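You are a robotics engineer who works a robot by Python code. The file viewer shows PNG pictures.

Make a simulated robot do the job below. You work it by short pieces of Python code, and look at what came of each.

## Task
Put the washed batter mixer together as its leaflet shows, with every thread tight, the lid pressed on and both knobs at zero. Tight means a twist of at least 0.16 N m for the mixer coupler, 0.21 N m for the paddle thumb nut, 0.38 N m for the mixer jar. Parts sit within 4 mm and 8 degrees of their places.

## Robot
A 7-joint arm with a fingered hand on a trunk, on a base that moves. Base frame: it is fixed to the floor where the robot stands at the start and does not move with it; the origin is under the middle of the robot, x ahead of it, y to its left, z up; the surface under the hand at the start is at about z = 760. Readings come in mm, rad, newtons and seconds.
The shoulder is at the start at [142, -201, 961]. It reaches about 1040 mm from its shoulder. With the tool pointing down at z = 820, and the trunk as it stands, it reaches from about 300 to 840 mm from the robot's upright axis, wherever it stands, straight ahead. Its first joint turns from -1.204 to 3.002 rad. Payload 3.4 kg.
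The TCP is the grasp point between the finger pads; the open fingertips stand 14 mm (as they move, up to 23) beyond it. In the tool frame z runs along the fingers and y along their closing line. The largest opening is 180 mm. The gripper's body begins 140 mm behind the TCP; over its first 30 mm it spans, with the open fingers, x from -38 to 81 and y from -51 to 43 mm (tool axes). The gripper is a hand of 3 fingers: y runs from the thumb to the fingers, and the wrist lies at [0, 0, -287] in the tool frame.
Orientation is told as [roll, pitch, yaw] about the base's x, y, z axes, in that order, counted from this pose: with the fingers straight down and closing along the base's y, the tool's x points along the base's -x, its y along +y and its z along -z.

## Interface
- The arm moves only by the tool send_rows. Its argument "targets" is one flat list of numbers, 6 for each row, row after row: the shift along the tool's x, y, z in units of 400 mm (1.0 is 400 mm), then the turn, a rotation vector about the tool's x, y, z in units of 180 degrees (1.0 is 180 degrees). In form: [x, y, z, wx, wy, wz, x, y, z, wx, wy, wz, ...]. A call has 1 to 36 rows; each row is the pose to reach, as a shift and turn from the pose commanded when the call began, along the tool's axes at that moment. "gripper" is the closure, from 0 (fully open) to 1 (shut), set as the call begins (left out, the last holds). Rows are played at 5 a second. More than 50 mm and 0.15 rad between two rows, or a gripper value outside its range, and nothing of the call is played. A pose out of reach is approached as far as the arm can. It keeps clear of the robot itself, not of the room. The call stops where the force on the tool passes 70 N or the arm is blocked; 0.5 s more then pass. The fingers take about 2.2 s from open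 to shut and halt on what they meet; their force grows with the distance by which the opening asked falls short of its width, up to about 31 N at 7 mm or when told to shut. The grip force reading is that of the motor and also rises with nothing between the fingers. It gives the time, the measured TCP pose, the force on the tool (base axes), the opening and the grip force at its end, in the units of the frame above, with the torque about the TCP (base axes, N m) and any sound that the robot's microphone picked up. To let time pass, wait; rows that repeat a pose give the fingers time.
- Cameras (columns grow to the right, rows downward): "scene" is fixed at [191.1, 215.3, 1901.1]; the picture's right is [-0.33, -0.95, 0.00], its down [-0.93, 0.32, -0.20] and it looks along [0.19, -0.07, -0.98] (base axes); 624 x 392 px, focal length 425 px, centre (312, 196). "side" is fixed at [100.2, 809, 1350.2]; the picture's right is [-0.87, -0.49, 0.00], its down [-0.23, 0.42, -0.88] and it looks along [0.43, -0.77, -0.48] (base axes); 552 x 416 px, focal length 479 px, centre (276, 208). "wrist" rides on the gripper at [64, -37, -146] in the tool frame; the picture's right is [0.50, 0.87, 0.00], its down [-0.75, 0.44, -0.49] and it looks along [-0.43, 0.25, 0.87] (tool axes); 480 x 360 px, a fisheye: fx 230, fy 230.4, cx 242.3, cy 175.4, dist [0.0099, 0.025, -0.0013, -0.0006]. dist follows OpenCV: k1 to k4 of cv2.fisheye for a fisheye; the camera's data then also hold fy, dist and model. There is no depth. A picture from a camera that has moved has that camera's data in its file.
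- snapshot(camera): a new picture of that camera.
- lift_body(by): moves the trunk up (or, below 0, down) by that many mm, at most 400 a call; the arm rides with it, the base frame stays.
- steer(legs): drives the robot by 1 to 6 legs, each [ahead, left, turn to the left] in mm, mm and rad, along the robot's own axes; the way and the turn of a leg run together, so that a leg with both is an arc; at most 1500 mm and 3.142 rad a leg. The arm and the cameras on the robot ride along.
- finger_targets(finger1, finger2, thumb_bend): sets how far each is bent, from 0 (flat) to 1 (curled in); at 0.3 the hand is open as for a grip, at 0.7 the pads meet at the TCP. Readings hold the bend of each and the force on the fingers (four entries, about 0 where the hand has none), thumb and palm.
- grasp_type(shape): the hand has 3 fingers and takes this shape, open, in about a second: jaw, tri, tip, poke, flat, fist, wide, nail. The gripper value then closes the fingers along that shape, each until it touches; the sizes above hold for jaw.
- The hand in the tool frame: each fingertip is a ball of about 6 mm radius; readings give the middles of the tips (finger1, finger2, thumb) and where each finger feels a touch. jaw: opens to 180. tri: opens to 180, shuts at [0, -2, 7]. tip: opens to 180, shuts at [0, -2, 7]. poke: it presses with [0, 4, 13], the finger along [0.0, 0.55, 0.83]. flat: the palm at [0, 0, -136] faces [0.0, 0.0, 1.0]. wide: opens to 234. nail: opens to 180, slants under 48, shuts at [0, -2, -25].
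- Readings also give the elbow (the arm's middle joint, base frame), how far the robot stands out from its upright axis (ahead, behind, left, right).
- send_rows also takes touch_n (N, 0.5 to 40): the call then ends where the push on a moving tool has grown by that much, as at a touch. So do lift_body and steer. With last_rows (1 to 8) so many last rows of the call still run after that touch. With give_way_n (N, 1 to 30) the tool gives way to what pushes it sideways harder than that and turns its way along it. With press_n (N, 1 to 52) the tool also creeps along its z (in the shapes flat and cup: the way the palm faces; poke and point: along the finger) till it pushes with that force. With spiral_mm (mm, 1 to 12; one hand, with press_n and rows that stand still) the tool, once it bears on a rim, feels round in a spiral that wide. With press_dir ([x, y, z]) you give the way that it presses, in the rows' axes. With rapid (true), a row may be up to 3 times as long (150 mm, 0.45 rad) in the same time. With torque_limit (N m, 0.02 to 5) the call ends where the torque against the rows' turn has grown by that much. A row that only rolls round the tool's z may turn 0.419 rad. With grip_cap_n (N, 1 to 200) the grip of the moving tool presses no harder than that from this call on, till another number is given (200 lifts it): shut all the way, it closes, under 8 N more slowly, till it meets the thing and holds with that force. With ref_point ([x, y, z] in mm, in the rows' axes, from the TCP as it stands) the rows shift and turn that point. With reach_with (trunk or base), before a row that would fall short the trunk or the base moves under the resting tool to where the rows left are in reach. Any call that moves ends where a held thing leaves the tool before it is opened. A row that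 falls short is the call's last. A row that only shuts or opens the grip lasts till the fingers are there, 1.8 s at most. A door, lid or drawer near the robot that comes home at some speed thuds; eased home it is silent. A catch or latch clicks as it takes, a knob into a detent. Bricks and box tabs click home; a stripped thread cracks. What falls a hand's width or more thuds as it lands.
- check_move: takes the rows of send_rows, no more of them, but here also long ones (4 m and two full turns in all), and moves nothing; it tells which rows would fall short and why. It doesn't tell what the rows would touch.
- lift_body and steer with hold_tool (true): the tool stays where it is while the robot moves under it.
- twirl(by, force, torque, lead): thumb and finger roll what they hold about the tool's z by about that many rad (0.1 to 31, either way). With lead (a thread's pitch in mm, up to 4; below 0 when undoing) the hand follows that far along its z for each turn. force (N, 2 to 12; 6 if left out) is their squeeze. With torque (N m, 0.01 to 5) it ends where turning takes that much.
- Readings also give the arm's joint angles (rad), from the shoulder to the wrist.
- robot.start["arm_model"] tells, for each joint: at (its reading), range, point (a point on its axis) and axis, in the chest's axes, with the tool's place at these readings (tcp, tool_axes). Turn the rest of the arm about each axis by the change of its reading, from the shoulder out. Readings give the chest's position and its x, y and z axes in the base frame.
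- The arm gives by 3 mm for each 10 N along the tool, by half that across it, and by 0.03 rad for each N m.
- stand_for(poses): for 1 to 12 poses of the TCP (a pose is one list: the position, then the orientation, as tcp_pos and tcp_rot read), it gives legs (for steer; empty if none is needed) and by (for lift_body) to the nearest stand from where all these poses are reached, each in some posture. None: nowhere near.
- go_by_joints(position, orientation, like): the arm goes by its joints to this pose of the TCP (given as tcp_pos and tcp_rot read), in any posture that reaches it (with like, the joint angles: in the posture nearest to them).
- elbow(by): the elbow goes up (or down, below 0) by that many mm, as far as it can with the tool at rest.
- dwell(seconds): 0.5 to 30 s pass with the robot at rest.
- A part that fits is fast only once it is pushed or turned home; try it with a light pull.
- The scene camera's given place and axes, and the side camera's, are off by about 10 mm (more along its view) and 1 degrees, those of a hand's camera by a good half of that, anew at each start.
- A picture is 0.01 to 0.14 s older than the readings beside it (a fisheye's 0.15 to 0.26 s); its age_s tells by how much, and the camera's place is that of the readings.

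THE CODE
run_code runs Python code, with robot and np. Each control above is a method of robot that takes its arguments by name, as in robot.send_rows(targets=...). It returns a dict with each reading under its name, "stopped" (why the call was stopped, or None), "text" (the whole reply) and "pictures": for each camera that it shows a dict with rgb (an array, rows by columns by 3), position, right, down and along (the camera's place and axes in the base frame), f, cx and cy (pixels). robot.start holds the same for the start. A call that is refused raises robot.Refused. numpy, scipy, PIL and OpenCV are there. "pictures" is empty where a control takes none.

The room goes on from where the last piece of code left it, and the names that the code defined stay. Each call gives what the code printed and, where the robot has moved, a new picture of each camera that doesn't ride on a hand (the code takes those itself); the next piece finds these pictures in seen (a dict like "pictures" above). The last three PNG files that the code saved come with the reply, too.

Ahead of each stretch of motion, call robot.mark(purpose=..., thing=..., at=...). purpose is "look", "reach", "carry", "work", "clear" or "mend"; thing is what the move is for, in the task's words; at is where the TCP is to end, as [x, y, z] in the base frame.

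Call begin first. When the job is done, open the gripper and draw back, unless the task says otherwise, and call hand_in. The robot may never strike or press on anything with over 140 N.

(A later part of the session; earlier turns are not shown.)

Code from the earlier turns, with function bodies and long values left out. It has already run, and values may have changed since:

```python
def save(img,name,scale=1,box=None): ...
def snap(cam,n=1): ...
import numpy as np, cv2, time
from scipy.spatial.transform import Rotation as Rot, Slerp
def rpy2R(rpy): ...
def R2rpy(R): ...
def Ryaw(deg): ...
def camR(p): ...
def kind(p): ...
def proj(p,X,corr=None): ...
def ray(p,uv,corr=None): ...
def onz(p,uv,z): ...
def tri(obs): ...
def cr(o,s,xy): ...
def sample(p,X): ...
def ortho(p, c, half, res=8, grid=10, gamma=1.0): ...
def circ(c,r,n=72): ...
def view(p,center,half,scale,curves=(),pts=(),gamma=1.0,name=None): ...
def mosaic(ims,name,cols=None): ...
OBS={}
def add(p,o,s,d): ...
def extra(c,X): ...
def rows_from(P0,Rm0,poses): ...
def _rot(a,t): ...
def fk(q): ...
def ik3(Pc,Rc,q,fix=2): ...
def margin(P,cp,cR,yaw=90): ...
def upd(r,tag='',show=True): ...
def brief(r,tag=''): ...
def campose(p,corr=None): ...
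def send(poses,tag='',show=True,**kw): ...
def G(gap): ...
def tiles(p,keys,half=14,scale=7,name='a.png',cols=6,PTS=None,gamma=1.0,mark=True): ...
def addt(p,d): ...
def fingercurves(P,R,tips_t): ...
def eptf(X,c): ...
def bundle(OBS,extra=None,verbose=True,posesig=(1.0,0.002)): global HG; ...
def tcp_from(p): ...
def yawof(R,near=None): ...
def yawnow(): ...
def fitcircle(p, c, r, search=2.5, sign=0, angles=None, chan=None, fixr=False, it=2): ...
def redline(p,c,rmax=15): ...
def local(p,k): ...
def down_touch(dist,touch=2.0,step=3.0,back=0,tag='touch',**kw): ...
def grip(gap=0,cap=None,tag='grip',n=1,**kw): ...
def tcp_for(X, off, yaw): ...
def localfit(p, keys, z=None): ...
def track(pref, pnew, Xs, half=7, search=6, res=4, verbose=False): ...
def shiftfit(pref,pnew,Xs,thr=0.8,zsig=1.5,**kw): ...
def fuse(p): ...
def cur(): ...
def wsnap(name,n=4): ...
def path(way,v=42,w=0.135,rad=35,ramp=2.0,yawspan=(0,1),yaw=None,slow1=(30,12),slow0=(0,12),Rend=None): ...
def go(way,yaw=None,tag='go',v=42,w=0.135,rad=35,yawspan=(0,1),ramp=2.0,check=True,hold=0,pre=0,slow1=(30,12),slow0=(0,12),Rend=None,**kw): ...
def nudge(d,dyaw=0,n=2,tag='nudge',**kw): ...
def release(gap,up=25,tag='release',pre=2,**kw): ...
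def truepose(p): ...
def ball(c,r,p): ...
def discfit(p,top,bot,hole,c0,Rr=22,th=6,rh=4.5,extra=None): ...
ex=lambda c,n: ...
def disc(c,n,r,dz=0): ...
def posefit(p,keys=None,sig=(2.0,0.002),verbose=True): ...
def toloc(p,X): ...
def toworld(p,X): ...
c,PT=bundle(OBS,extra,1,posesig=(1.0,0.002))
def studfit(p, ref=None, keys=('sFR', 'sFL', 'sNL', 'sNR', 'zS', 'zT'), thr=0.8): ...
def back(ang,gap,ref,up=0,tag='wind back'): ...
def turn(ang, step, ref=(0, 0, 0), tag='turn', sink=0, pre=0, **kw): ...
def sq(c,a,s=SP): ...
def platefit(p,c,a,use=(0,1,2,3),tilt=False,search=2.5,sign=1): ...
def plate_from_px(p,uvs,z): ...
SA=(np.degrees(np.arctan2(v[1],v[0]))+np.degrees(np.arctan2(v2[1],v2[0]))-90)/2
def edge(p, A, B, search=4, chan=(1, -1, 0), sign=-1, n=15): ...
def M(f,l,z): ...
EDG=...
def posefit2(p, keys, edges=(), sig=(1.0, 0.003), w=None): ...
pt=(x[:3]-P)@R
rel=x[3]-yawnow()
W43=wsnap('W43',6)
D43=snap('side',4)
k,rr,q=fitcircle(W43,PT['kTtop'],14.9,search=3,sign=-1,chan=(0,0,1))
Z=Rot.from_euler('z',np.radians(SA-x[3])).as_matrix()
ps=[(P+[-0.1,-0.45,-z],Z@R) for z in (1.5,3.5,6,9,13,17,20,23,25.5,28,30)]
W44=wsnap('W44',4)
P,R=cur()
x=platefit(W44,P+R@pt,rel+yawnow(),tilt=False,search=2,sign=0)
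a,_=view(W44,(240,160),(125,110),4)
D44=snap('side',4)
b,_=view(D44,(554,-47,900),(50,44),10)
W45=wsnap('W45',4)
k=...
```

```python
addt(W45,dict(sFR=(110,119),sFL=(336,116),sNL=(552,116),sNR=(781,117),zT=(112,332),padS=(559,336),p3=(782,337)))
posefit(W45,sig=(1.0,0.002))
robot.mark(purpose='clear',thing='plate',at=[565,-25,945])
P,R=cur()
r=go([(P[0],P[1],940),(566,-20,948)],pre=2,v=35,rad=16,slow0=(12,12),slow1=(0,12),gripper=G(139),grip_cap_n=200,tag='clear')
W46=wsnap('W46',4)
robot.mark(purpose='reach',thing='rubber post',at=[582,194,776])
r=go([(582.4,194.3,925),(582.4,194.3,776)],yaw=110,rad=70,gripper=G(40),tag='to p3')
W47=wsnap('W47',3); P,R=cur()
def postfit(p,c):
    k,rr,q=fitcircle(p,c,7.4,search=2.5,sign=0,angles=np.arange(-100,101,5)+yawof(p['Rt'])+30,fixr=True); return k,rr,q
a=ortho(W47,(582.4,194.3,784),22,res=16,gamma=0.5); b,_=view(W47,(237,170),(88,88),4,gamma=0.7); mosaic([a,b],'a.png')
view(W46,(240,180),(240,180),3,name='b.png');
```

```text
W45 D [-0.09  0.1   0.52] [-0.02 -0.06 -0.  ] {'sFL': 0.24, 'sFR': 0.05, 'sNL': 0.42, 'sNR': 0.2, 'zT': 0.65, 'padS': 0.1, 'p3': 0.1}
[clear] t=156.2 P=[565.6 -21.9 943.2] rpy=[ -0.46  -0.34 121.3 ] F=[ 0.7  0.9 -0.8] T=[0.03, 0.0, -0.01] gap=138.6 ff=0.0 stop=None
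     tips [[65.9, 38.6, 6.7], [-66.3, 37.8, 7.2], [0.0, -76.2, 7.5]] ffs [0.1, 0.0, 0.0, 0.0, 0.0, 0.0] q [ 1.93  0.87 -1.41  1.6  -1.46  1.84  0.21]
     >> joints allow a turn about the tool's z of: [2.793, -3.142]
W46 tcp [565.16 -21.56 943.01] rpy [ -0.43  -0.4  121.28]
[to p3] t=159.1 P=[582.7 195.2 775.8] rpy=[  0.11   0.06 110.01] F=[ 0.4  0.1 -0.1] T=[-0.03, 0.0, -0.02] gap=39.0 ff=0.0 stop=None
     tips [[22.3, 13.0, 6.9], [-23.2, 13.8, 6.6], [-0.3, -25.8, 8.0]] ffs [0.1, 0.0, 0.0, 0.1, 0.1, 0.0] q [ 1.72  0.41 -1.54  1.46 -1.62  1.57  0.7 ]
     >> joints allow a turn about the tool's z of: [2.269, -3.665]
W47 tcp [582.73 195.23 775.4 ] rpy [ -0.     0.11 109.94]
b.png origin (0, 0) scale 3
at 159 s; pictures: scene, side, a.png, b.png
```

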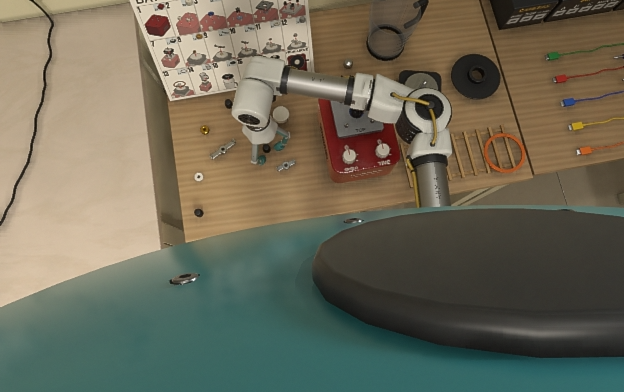

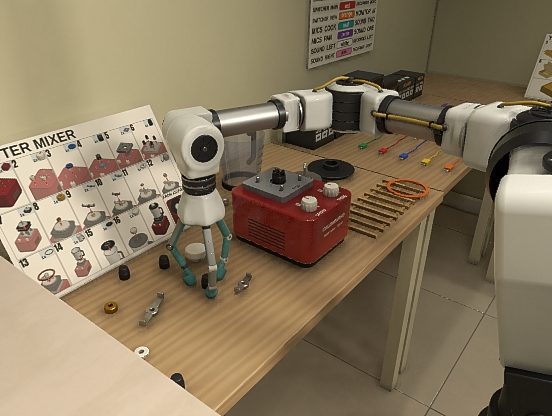

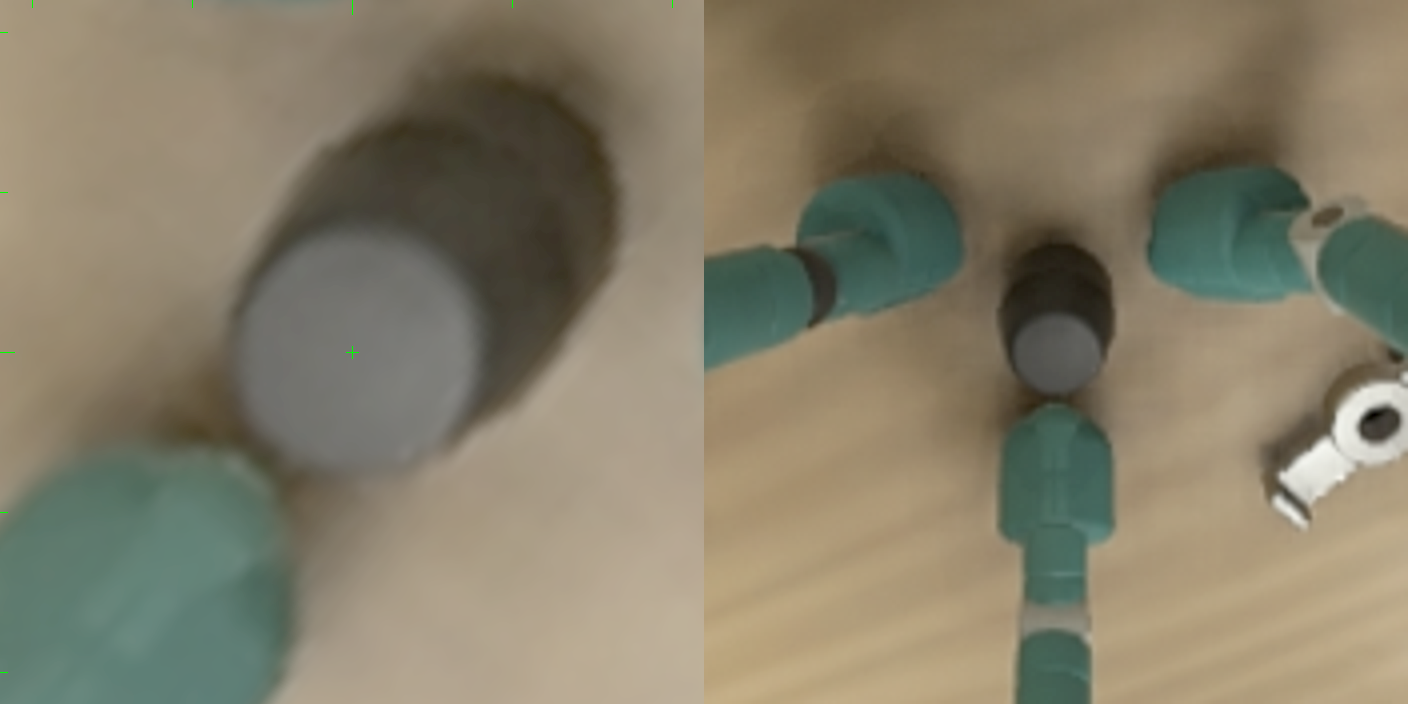

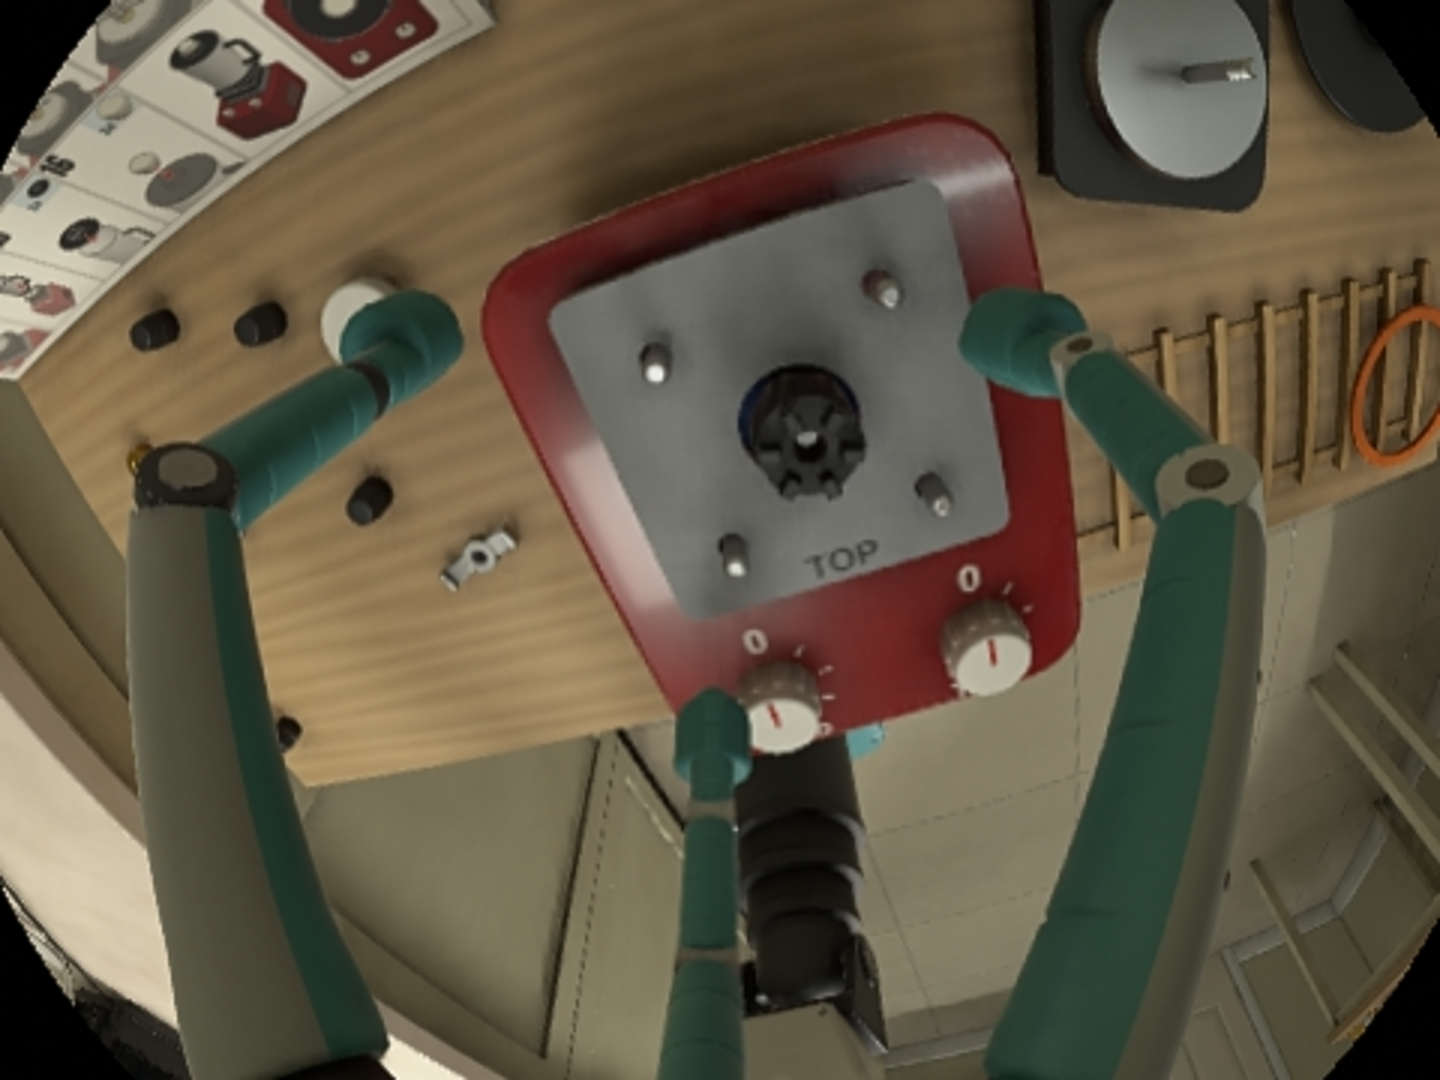

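```python
lib16=r'''
def post_in_hand(p,guess,zt):
    P,R=p['tcp'],p['Rt']; X=P+R@np.array([guess[0],guess[1],zt])
    k,rr,q=fitcircle(p,X,7.7,search=2.2,sign=0,it=3); o=(k-P)@R; print('post top',k,round(rr,2),q,'in tool',o); return o,q
def tipcentre(t):
    t=np.array(t)[:,:2]; A=2*(t[1:]-t[0]); b=(t[1:]**2).sum(1)-(t[0]**2).sum(); return np.linalg.solve(A,b)
ZT=760.3
def grip_post(stud,yaw,via):
    P,R=cur()
    r=send([(P+[0,0,-z],R) for z in (0,0,0.5,1,1)],'grip',gripper=1.0,grip_cap_n=20)
    assert 14<r['finger_gap']<21,r['finger_gap']
    p=wsnap('g_'+stud,3); P,R=cur(); tc=tipcentre(r['fingertips']); print('tip centre',tc)
    o,q=post_in_hand(p,tc+[0,0.8],P[2]-784.2)
    if q[0]<40: o=np.r_[tc+[0,0.8],P[2]-784.2]
    off=np.array([o[0],o[1],P[2]-ZT]); tgt=tcp_for(PT[stud]+[0,0,9],off,yaw)
    robot.mark(purpose='carry',thing='rubber post',at=[float(tgt[0]),float(tgt[1]),914.])
    r=go([(P[0],P[1],via[2]-60),via,(tgt[0],tgt[1],956),tgt],yaw=yaw,rad=(60,60,18),slow0=(6,12),slow1=(12,12),yawspan=(0.1,0.92),tag='over '+stud)
    p2=wsnap('h_'+stud,4); o2,q=post_in_hand(p2,o,o[2])
    return p,p2,o2
'''
exec(lib16)
g1,h1,o1=grip_post('sNL',100,(560,110,956))
tiles(h1,['sFR','sFL','sNL','sNR','zT','zS','padS','p1','p2','cap'],half=14,scale=8,mark=False,name='a.png',cols=5,gamma=0.8)
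view(h1,(240,160),(180,150),4,pts=[PT[k] for k in PT],name='b.png',gamma=0.8);
```

```text
[grip] t=161.4 P=[582.6 194.6 774.6] rpy=[  0.11   0.06 110.01] F=[-0.1  0.1  1.9] T=[0.03, 0.04, -0.01] gap=17.8 ff=13.9 stop=None
     tips [[11.1, 6.3, 6.8], [-12.4, 7.7, 6.7], [-0.4, -12.8, 6.0]] ffs [12.4, 14.0, 0.0, 0.0, 14.2, 0.0] q [ 1.72  0.41 -1.55  1.46 -1.62  1.57  0.7 ]
     >> touch: [[8.0, 5.9, 7.0], [-11.5, 6.6, 7.0], [0.1, -9.7, 6.4]] | joints allow a turn about the tool's z of: [2.269, -3.665]
g_sNL tcp [582.32 194.63 774.66] rpy [  0.05   0.02 109.98]
tip centre [-1.03  0.59]
post top [579.47 195.49 784.2 ] 7.44 (54, 72, 0.1) in tool [-1.77  2.39 -9.54]
[over sNL] t=165.5 P=[527.5  -9.4 932.4] rpy=[  0.17   0.29 100.1 ] F=[-0.9 -0.2  0.4] T=[0.03, 0.03, -0.04] gap=18.2 ff=13.8 stop=None
     tips [[11.1, 6.3, 6.8], [-12.4, 7.7, 6.7], [0.9, -14.0, 6.3]] ffs [12.8, 14.5, 0.0, 0.0, 14.7, 0.1] q [ 1.97  0.9  -1.48  1.73 -1.41  1.8   0.68]
     >> touch: [[6.7, 5.0, 7.1], [-10.6, 4.9, 6.8], [-0.2, -9.3, 5.6]] | joints allow a turn about the tool's z of: [2.269, -3.665]
h_sNL tcp [527.36  -9.39 932.53] rpy [  0.25   0.21 100.07]
post top [525.12  -8.   942.07] 7.52 (52, 72, 0.12) in tool [-1.74  2.01 -9.54]
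b.png origin (60, 10) scale 4
at 166 s; pictures: scene, side, a.png, b.png
```

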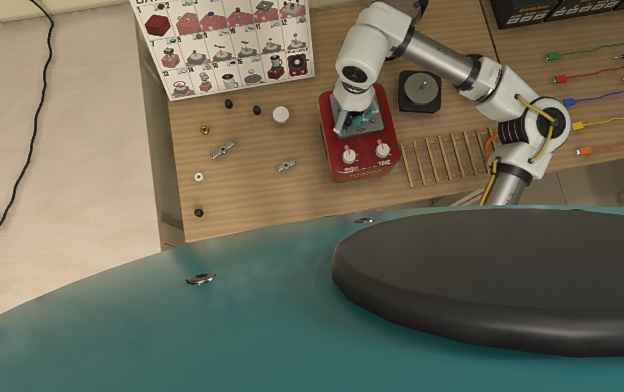

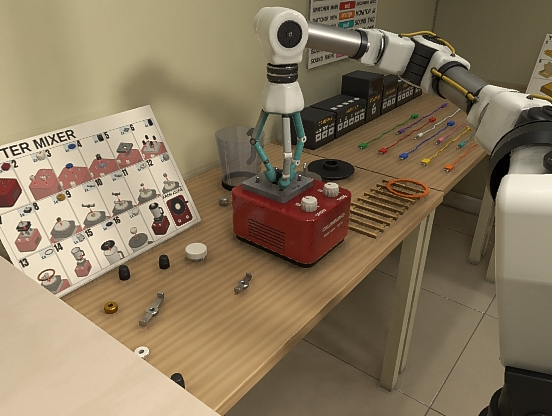

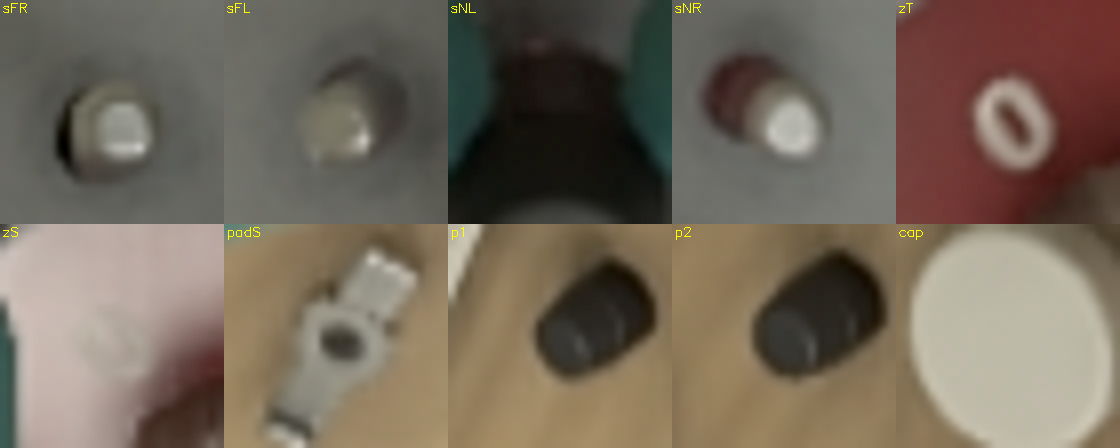

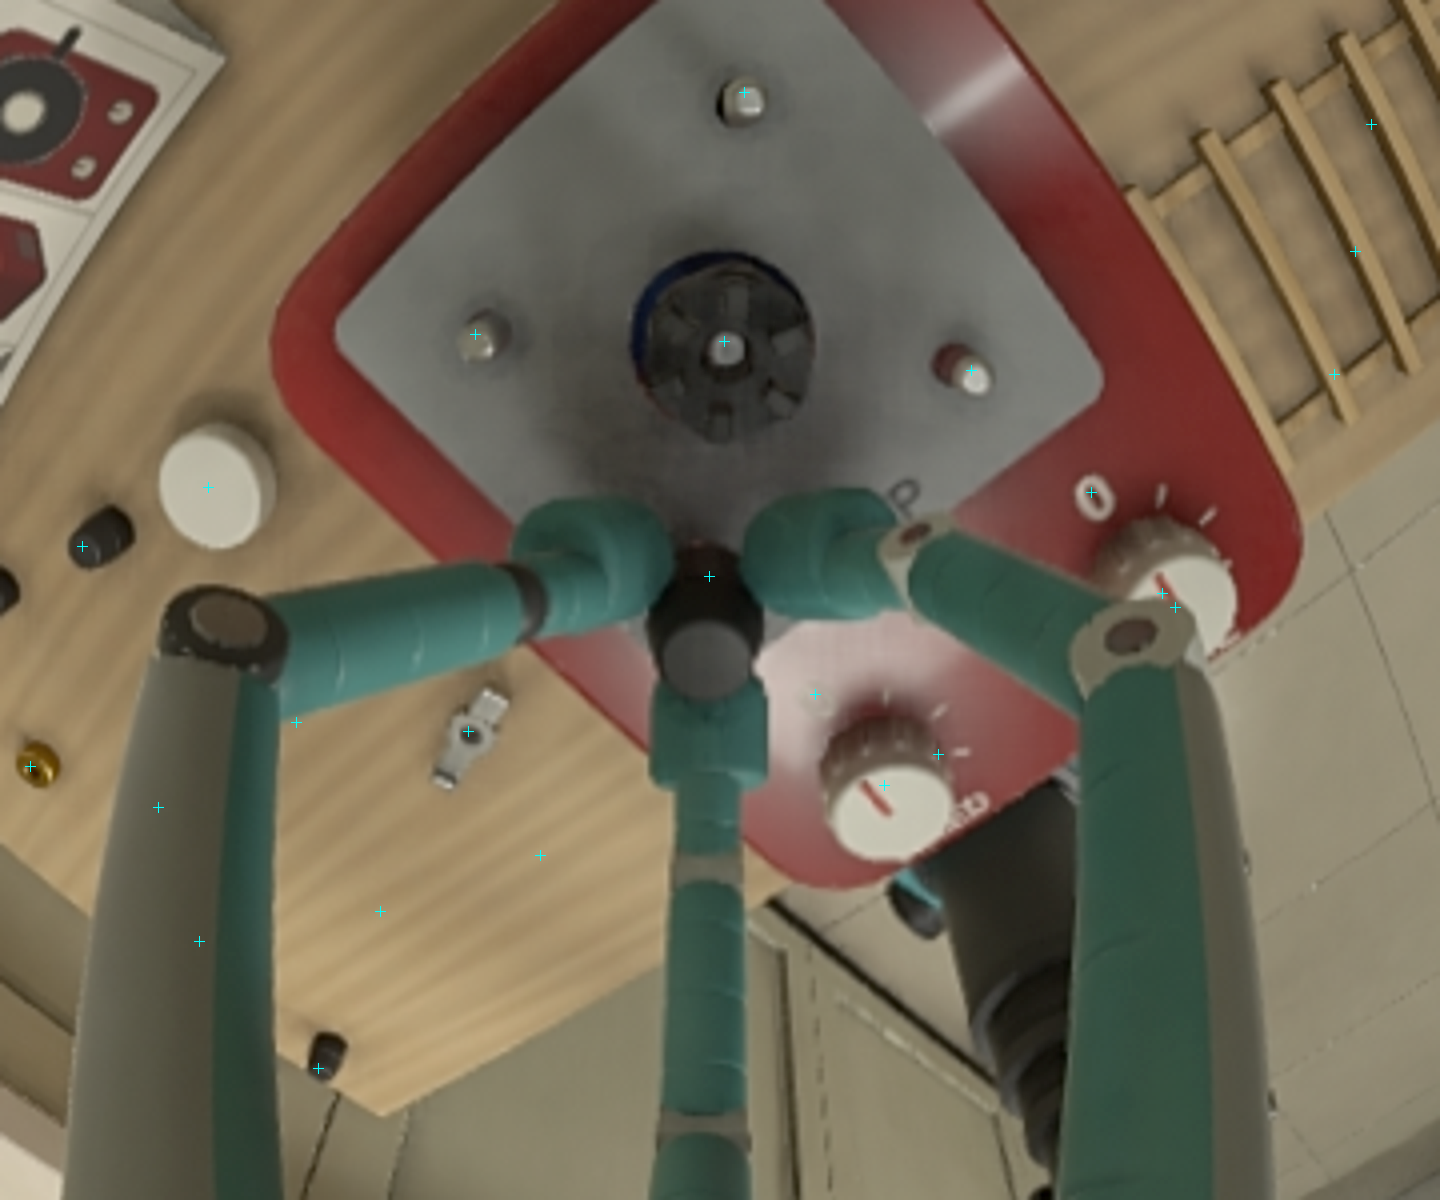

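```python
addt(h1,dict(sFR=(125,132),sFL=(338,132),sNR=(790,130),zT=(1014,124),padS=(341,343),p1=(564,346),p2=(785,342)))
OBS['motor'].append((h1,cr((60,10),4,(726.5,349))))
posefit(h1,sig=(1.5,0.002))
def post_bottom(p,o,zb):
    P,R=p['tcp'],p['Rt']; X=P+R@np.array([o[0],o[1],zb]); cam=yawof(R)+210
    u=np.array([np.cos(np.radians(cam)),np.sin(np.radians(cam)),0]); t=np.cross([0,0,1.],u)
    e=edge(p,X+9.3*u-1.5*t,X+9.3*u+1.5*t,search=3,chan=(1,1,1),sign=1,n=3); return e
zb=g1['tcp'][2]-ZT
k47,_,q=fitcircle(W47,(582.6,194,784.2),7.7,sign=0); o47=(k47-W47['tcp'])@W47['Rt']; print(o47,q)
print('upright ref',post_bottom(W47,o47,W47['tcp'][2]-ZT),'gripped',post_bottom(g1,(-1.77,2.39),zb),'hover',post_bottom(h1,o1,zb))
P,R=cur(); need=local(h1,'sNL')-(P+R@[o1[0],o1[1],zb]); print('need',need)
a=ortho(h1,P+R@o1,22,res=16,gamma=0.45); b=ortho(g1,g1['tcp']+g1['Rt']@[-1.77,2.39,-9.54],22,res=16,gamma=0.45); mosaic([a,b],'a.png')
```

```text
h_sNL D [-1.65  0.94  0.68] [-0.04 -0.    0.1 ] {'sFL': 0.33, 'sFR': 0.7, 'sNR': 0.3, 'motor': 0.66, 'zT': 0.57, 'padS': 0.03, 'p1': 0.31, 'p2': 0.14}
[ 1.08  0.87 -8.79] (39, 72, 0.33)
upright ref [1.9 1.9 1.9] gripped [2.2 2.3 2.4] hover [2.2 2.3 2.1]
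need [-0.57 -0.24 -7.38]
at 166 s; pictures: a.png
```

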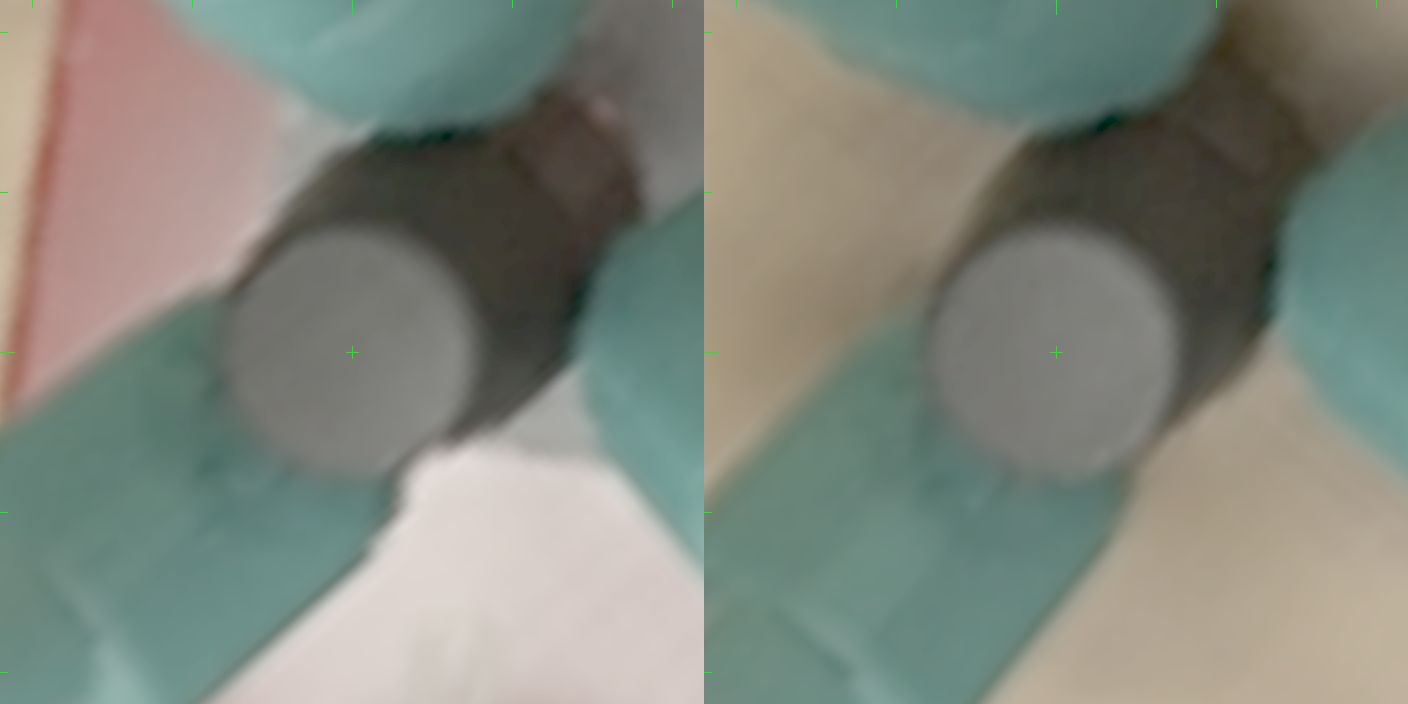

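```python
robot.mark(purpose='work',thing='rubber post',at=[526.5,-9,913])
P,R=cur()
r=send([(P+[-0.95,0.2,-3],R)]*3,'press',press_n=15,spiral_mm=3)
p=wsnap('d1',3); D_=snap('side',3)
a,_=view(p,(237,140),(100,100),4,gamma=0.8); b,_=view(D_,(540,-30,910),(40,40),10); mosaic([a,b],'a.png')
```

```text
[press] t=168.5 P=[527.  -11.4 913.6] rpy=[  0.06   0.23 100.1 ] F=[-3.7 -0.4  2.7] T=[0.01, 0.02, 0.0] gap=19.0 ff=20.3 stop=stopped in row 3: it sank and bears again, or is held from two sides; the commanded pose is now the measured one
     tips [[11.6, 7.2, 6.2], [-13.6, 8.0, 6.0], [0.9, -14.0, 6.3]] ffs [19.0, 22.0, 0.0, 0.0, 19.5, 0.0] q [ 1.94  0.91 -1.49  1.75 -1.44  1.77  0.68]
     >> mean force: [-0.86, -1.35, 4.21] | touch: [[8.7, 5.2, 5.8], [-10.9, 6.3, 6.3], [0.2, -10.9, 6.2]] | joints allow a turn about the tool's z of: [2.269, -3.665] | the tool went since the first touch: [0.0, -0.4, -0.3] | heard: snap | stopped in row 3: it sank and bears again, or is held from two sides; the commanded pose is now the measured one
d1 tcp [526.53 -11.   913.64] rpy [  0.03   0.25 100.05]
at 168 s; pictures: scene, side, a.png
```

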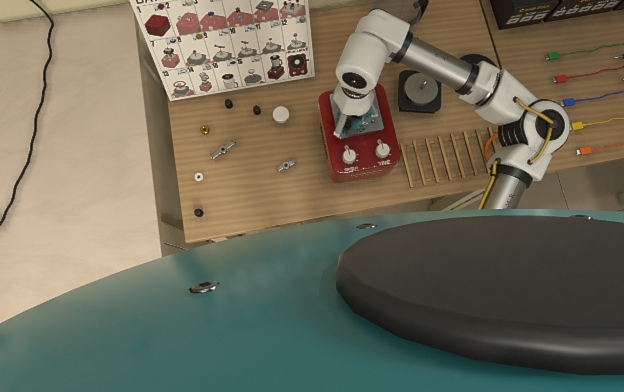

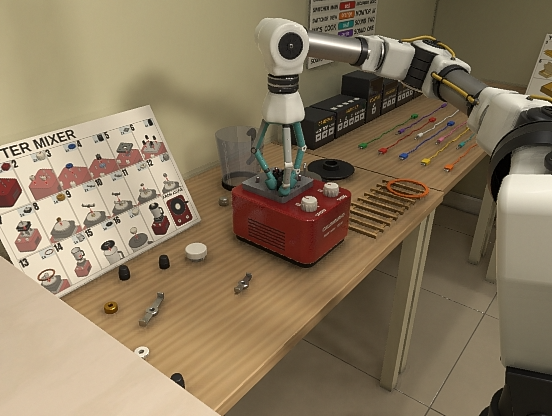

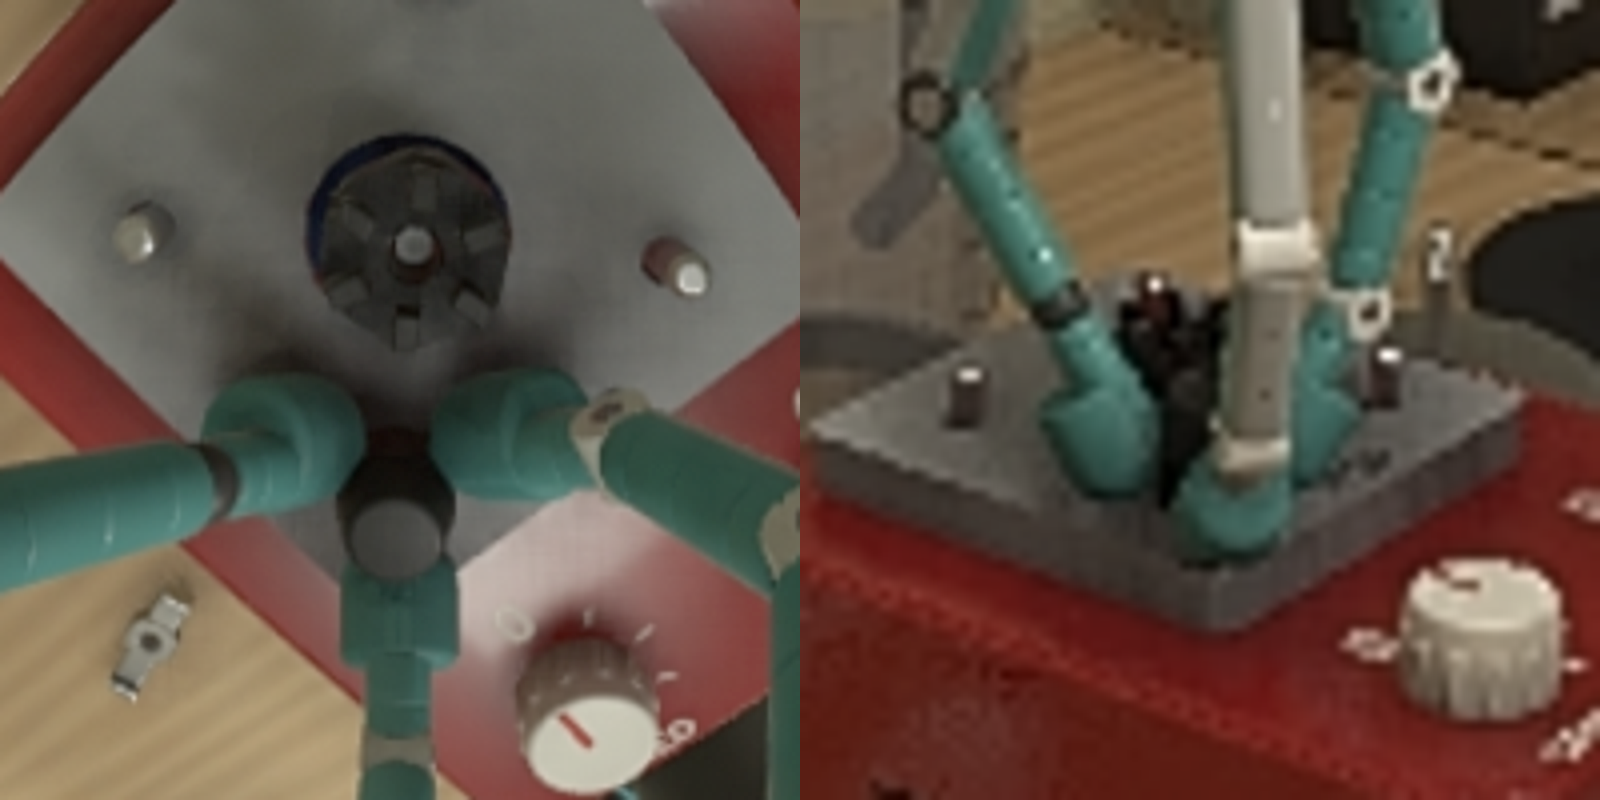

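```python
def reach_post(key,yaw,via,zup=950):
    X=PT[key]; robot.mark(purpose='reach',thing='rubber post',at=[float(X[0]),float(X[1]),775.5])
    P,R=cur()
    r=go([(P[0],P[1],zup),via,(X[0],X[1],850),(X[0],X[1],776.3)],yaw=yaw,pre=2,rad=(14,60,45),slow0=(14,12),yawspan=(0.1,0.8),gripper=G(39),tag='to '+key)
    p=wsnap('r_'+key,3); P,R=cur()
    k,rr,q=fitcircle(p,(X[0],X[1],785),7.7,search=3,sign=0,it=3); o=(k-P)@R; print('post',k,rr,q,o)
    return p,o,q
p,o,q=reach_post('p2',147,(650,120,948))
view(p,(240,170),(150,120),4,gamma=0.8,name='a.png');
```

```text
[to p2] t=173.9 P=[699.7 183.7 774.1] rpy=[  0.23   0.06 147.02] F=[-0.2 -0.9  0.8] T=[0.02, 0.01, 0.02] gap=39.9 ff=0.1 stop=None
     tips [[23.3, 12.5, 7.6], [-23.7, 12.8, 7.4], [0.5, -25.8, 7.2]] ffs [0.0, 0.0, 0.1, 0.0, 0.0, 0.0] q [ 1.73  0.25 -1.55  0.95 -1.61  1.56 -0.29]
     >> joints allow a turn about the tool's z of: [3.316, -2.618]
r_p2 tcp [699.66 183.59 774.29] rpy [  0.18   0.07 147.  ]
post [698.79 183.99 785.  ] 7.550534744178666 (44, 72, 0.15) [ -0.93   0.17 -10.71]
a.png origin (90, 50) scale 4
at 174 s; pictures: scene, side, a.png
```

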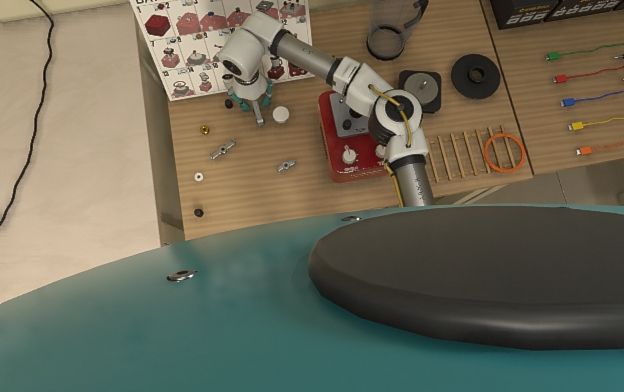

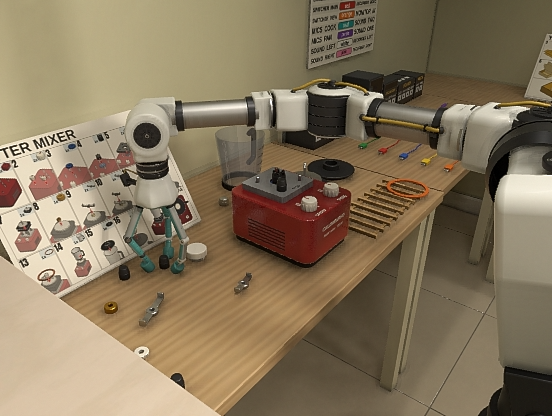

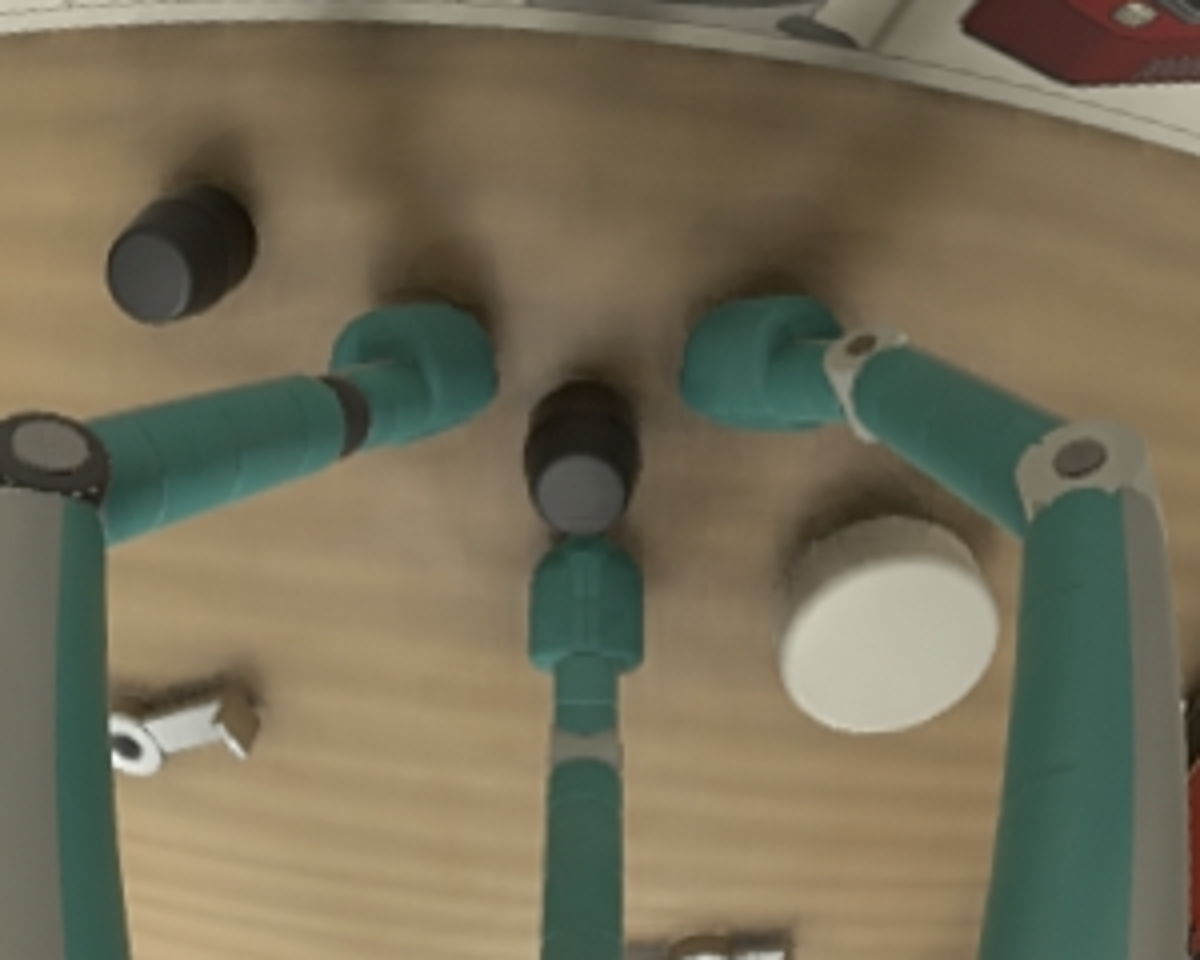

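```python
lib17=r'''
def grip_post(stud,yaw,via,dxy=(0,0)):
    P,R=cur(); dz=min(0,774.8-P[2]); d=np.array([dxy[0],dxy[1],dz])
    r=send([(P+d*f,R) for f in (0.3,0.7,1,1,1)],'grip',gripper=1.0,grip_cap_n=20)
    assert 14<r['finger_gap']<21,r['finger_gap']
    p=wsnap('g_'+stud,3); P,R=cur(); tc=tipcentre(r['fingertips']); print('tip centre',tc)
    o,q=post_in_hand(p,tc+[-0.3,1.0],P[2]-785.3)
    if q[0]<36: o=np.r_[tc+[0,1.0],P[2]-785.3]
    off=np.array([o[0],o[1],P[2]-ZT]); tgt=tcp_for(PT[stud]+[0,0,9],off,yaw)
    robot.mark(purpose='carry',thing='rubber post',at=[float(tgt[0]),float(tgt[1]),914.])
    r=go([(P[0],P[1],via[2]-70),via,(tgt[0],tgt[1],958),tgt],yaw=yaw,rad=(60,60,18),slow0=(6,12),slow1=(12,12),yawspan=(0.1,0.92),tag='over '+stud)
    p2=wsnap('h_'+stud,4); o2,q=post_in_hand(p2,o,o[2]); print('tip centre',tipcentre(r['fingertips']),'bottom edge',post_bottom(p2,o2,off[2]))
    return p,p2,np.r_[o2[:2],off[2]]
'''
exec(lib17)
g2,h2,o2=grip_post('sNR',186,(630,90,958))
tiles(h2,['sFR','sFL','motor','zT','zS','padS','jshaft','kTtop'],half=14,scale=8,mark=False,name='a.png',cols=4,gamma=0.8)
view(h2,(240,160),(180,150),4,pts=[PT[k] for k in PT],name='b.png',gamma=0.8);
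```

```text
[grip] t=175.7 P=[700.  183.6 774.3] rpy=[  0.23   0.06 146.91] F=[ 0.2  0.1 -0.4] T=[-0.02, 0.01, -0.04] gap=19.1 ff=19.6 stop=None
     tips [[12.4, 7.8, 6.2], [-13.7, 8.2, 7.2], [0.0, -11.1, 4.5]] ffs [17.6, 18.6, 0.0, 0.1, 18.9, 0.1] q [ 1.73  0.25 -1.55  0.95 -1.61  1.56 -0.29]
     >> mean force: [-0.03, -0.03, 0.18] | touch: [[10.8, 6.8, 5.7], [-11.0, 7.0, 6.4], [-0.3, -7.9, 5.6]] | joints allow a turn about the tool's z of: [3.316, -2.618]
g_sNR tcp [699.95 183.48 774.5 ] rpy [  0.18   0.05 146.99]
tip centre [-0.73  2.9 ]
post top [696.04 179.67 785.31] 7.45 (59, 72, 0.11) in tool [ -1.2    5.35 -10.8 ]
[over sNR] t=179.3 P=[515.8 -68.2 932.1] rpy=[   0.06    0.   -174.12] F=[-0.6 -0.5  0.3] T=[0.02, 0.0, -0.04] gap=19.0 ff=14.1 stop=None
     tips [[13.3, 8.3, 6.9], [-13.5, 9.1, 7.2], [-0.5, -11.8, 6.3]] ffs [13.6, 14.0, 0.1, 0.0, 11.5, 0.0] q [ 1.98  1.04 -1.49  1.76 -1.42  1.81 -0.93]
     >> touch: [[9.6, 6.4, 7.3], [-10.0, 6.8, 7.9], [0.4, -8.2, 6.5]] | joints allow a turn about the tool's z of: [4.014, -1.92]
h_sNR tcp [515.69 -68.44 932.18] rpy [   0.21    0.07 -174.17]
post top [515.08 -72.99 942.99] 8.22 (44, 72, 0.15) in tool [ -1.05   4.5  -10.8 ]
tip centre [-0.28  2.83] bottom edge [2.1 2.4 2.3]
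b.png origin (60, 10) scale 4
at 179 s; pictures: scene, side, a.png, b.png
```

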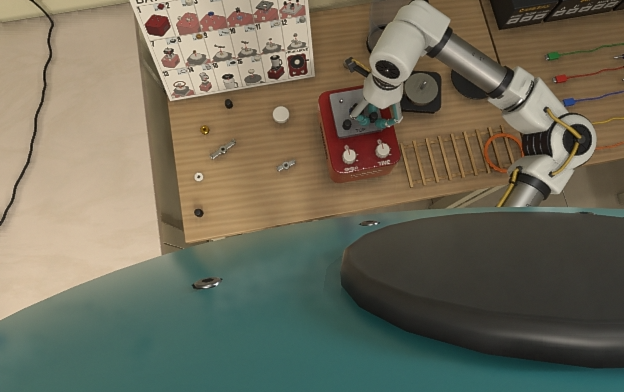

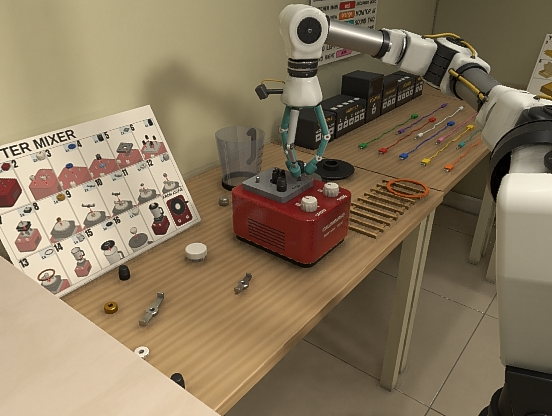

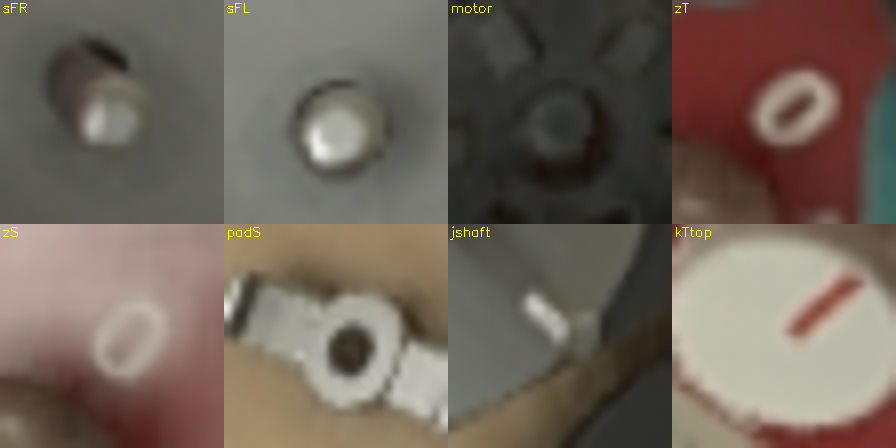

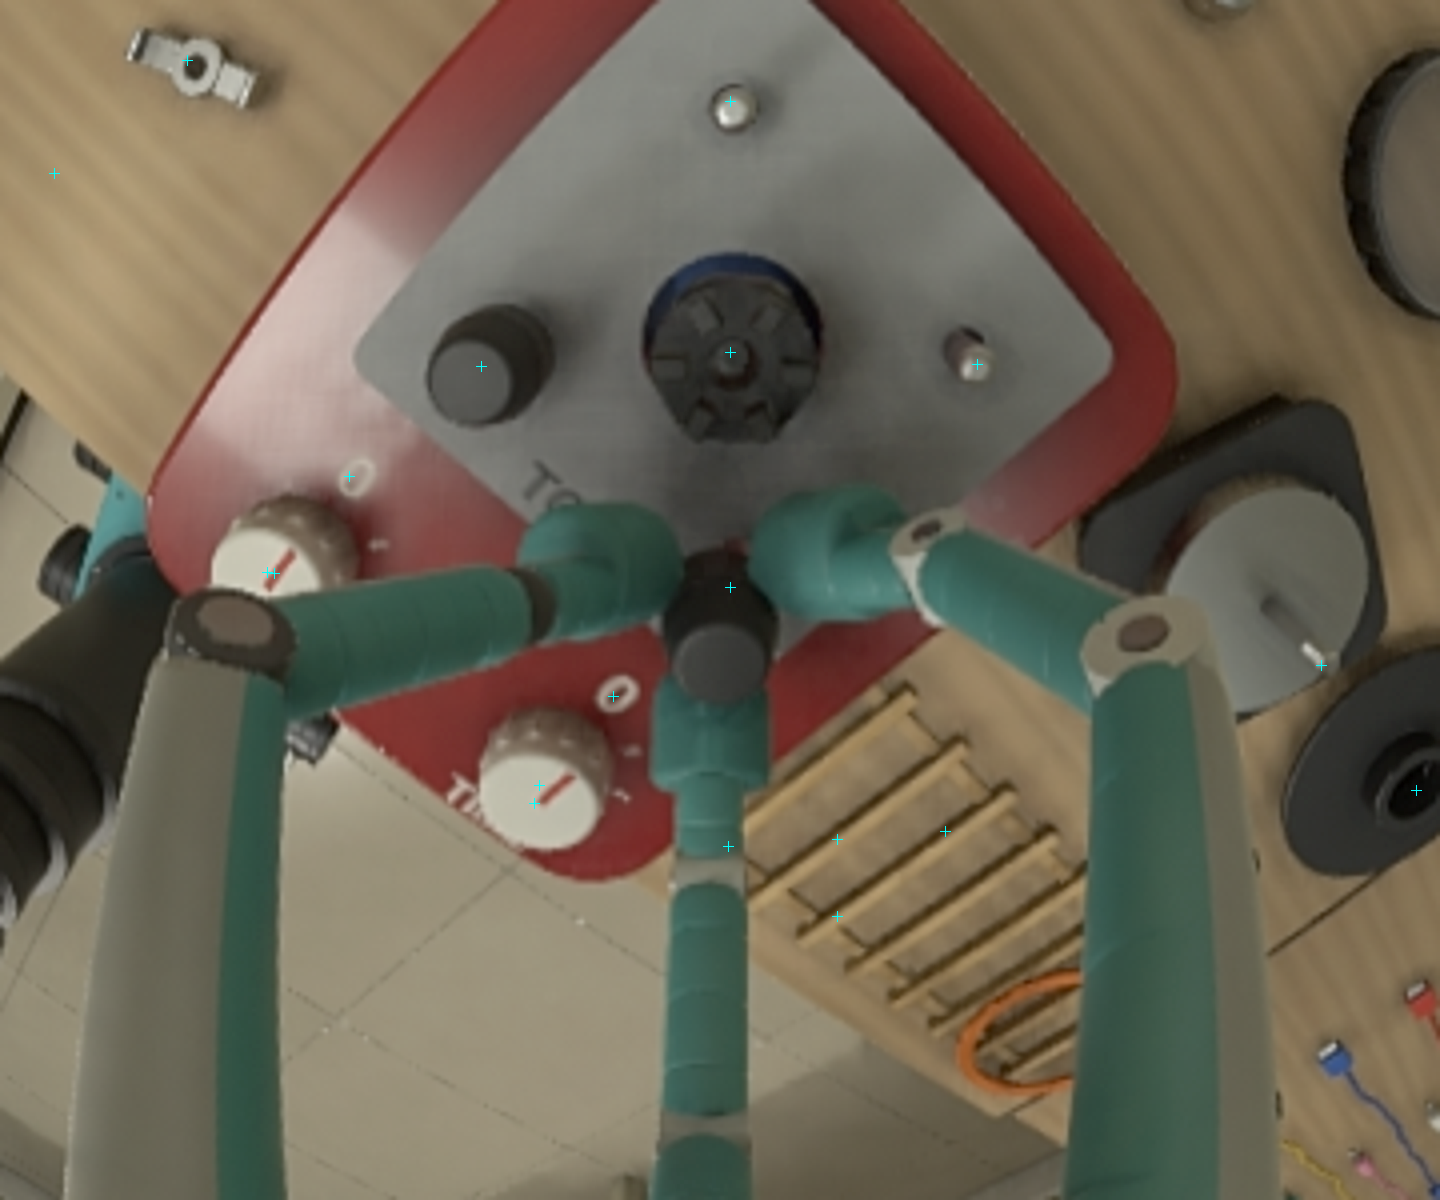

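```python
addt(h2,dict(sFR=(110,121),sFL=(336,136),motor=(559,124),zT=(795,108),zS=(130,340),padS=(351,349)))
print(posefit(h2,sig=(1.5,0.002)))
P,R=cur()
print(P,yawnow())
o=np.array([-0.7,4.3,14.2])
need=local(h2,'sNR')-(P+R@o)
print(local(h2,'sNR'),need)
import inspect
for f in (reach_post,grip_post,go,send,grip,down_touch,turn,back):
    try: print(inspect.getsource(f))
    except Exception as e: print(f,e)
```

```text
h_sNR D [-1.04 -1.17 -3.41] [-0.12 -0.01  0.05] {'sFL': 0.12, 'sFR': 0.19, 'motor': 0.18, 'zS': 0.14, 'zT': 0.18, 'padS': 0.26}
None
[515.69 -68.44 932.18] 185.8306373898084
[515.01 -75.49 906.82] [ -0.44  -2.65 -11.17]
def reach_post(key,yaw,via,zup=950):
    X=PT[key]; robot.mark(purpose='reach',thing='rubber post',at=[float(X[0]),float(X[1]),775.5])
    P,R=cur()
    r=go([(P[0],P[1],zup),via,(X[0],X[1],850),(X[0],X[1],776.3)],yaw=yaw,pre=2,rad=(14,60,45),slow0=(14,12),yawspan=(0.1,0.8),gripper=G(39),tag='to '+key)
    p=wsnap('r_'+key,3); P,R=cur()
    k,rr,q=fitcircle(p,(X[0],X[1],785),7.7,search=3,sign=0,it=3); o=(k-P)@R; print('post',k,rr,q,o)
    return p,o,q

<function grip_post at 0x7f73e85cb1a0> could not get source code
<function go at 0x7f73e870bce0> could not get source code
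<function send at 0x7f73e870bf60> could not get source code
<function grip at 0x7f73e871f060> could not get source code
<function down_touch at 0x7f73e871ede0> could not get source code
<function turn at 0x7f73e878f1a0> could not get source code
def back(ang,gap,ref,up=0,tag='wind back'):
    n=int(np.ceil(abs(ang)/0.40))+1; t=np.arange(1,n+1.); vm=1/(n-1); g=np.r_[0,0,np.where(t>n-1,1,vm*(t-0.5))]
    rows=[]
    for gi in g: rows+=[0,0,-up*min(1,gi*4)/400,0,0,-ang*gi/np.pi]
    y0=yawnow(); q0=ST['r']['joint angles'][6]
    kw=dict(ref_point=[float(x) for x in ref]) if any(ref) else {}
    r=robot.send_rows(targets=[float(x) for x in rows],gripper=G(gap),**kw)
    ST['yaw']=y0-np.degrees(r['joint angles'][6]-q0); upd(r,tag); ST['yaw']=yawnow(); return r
at 179 s; pictures: none, as the robot has not moved
```

```python
robot.mark(purpose='work',thing='rubber post',at=[515.3,-71.1,913.5])
P,R=cur()
r=send([(P+np.array([-0.44,-2.65,-3]),R)]*3,'press',press_n=15,spiral_mm=3)
print(r['text'])
p=wsnap('after_p2',2)
from PIL import Image
Image.fromarray(p['rgb']).resize((960,720)).save('a.png')
```

```text
[press] t=197.5 P=[517.5 -71.  911.3] rpy=[   0.     -0.11 -174.24] F=[-2.  -3.6  7.8] T=[-0.07, 0.1, -0.05] gap=19.9 ff=20.4 stop=None
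     tips [[12.4, 9.6, 6.0], [-14.5, 9.2, 5.5], [0.7, -9.9, 6.1]] ffs [21.0, 28.4, 0.0, 0.0, 13.9, 0.1] q [ 1.92  1.05 -1.46  1.77 -1.46  1.79 -0.93]
     >> mean force: [0.61, -0.55, 5.02] | touch: [[9.0, 9.2, 6.6], [-11.1, 8.3, 7.6], [-0.2, -6.7, 5.4]] | joints allow a turn about the tool's z of: [3.84, -1.92] | the tool went since the first touch: [0.6, 1.3, -0.6]
t: 197.5
tcp_pos: [517.5, -71.0, 911.3]
tcp_rot: [0.0, -0.002, -3.041]
force: [-2.0, -3.6, 7.8]
mean force: [0.61, -0.55, 5.02]
wrist_torque: [-0.07, 0.1, -0.05]
finger_gap: 19.9
finger_force: 20.4
shape: jaw
bend: [0.66, 0.66, 0.67]
finger forces: [21.0, 28.4, 0.0, 0.0, 13.9, 0.1]
fingertips: [[12.4, 9.6, 6.0], [-14.5, 9.2, 5.5], [0.7, -9.9, 6.1]]
touch: [[9.0, 9.2, 6.6], [-11.1, 8.3, 7.6], [-0.2, -6.7, 5.4]]
joint angles: [1.915, 1.049, -1.457, 1.77, -1.456, 1.792, -0.934]
elbow: [279.2, -322.2, 1120.1]
joints allow a turn about the tool's z of: [3.84, -1.92]
the tool went since the first touch: [0.6, 1.3, -0.6]
trunk travel left (down, up): [-195.0, 347.0]
robot x, y, heading: [-13.6, 192.7, 0.004]
stands out: [629.0, 269.0, 266.0, 600.0]
chest position: [47.6, 192.8, 1089.8]
chest axes: [[0.9799, 0.0005, -0.1996], [0.0006, 1.0, 0.0053], [0.1996, -0.0053, 0.9799]]
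after_p2 tcp [517.13 -70.76 911.87] rpy [   0.07   -0.13 -174.2 ]
at 197 s; pictures: scene, side, a.png
```

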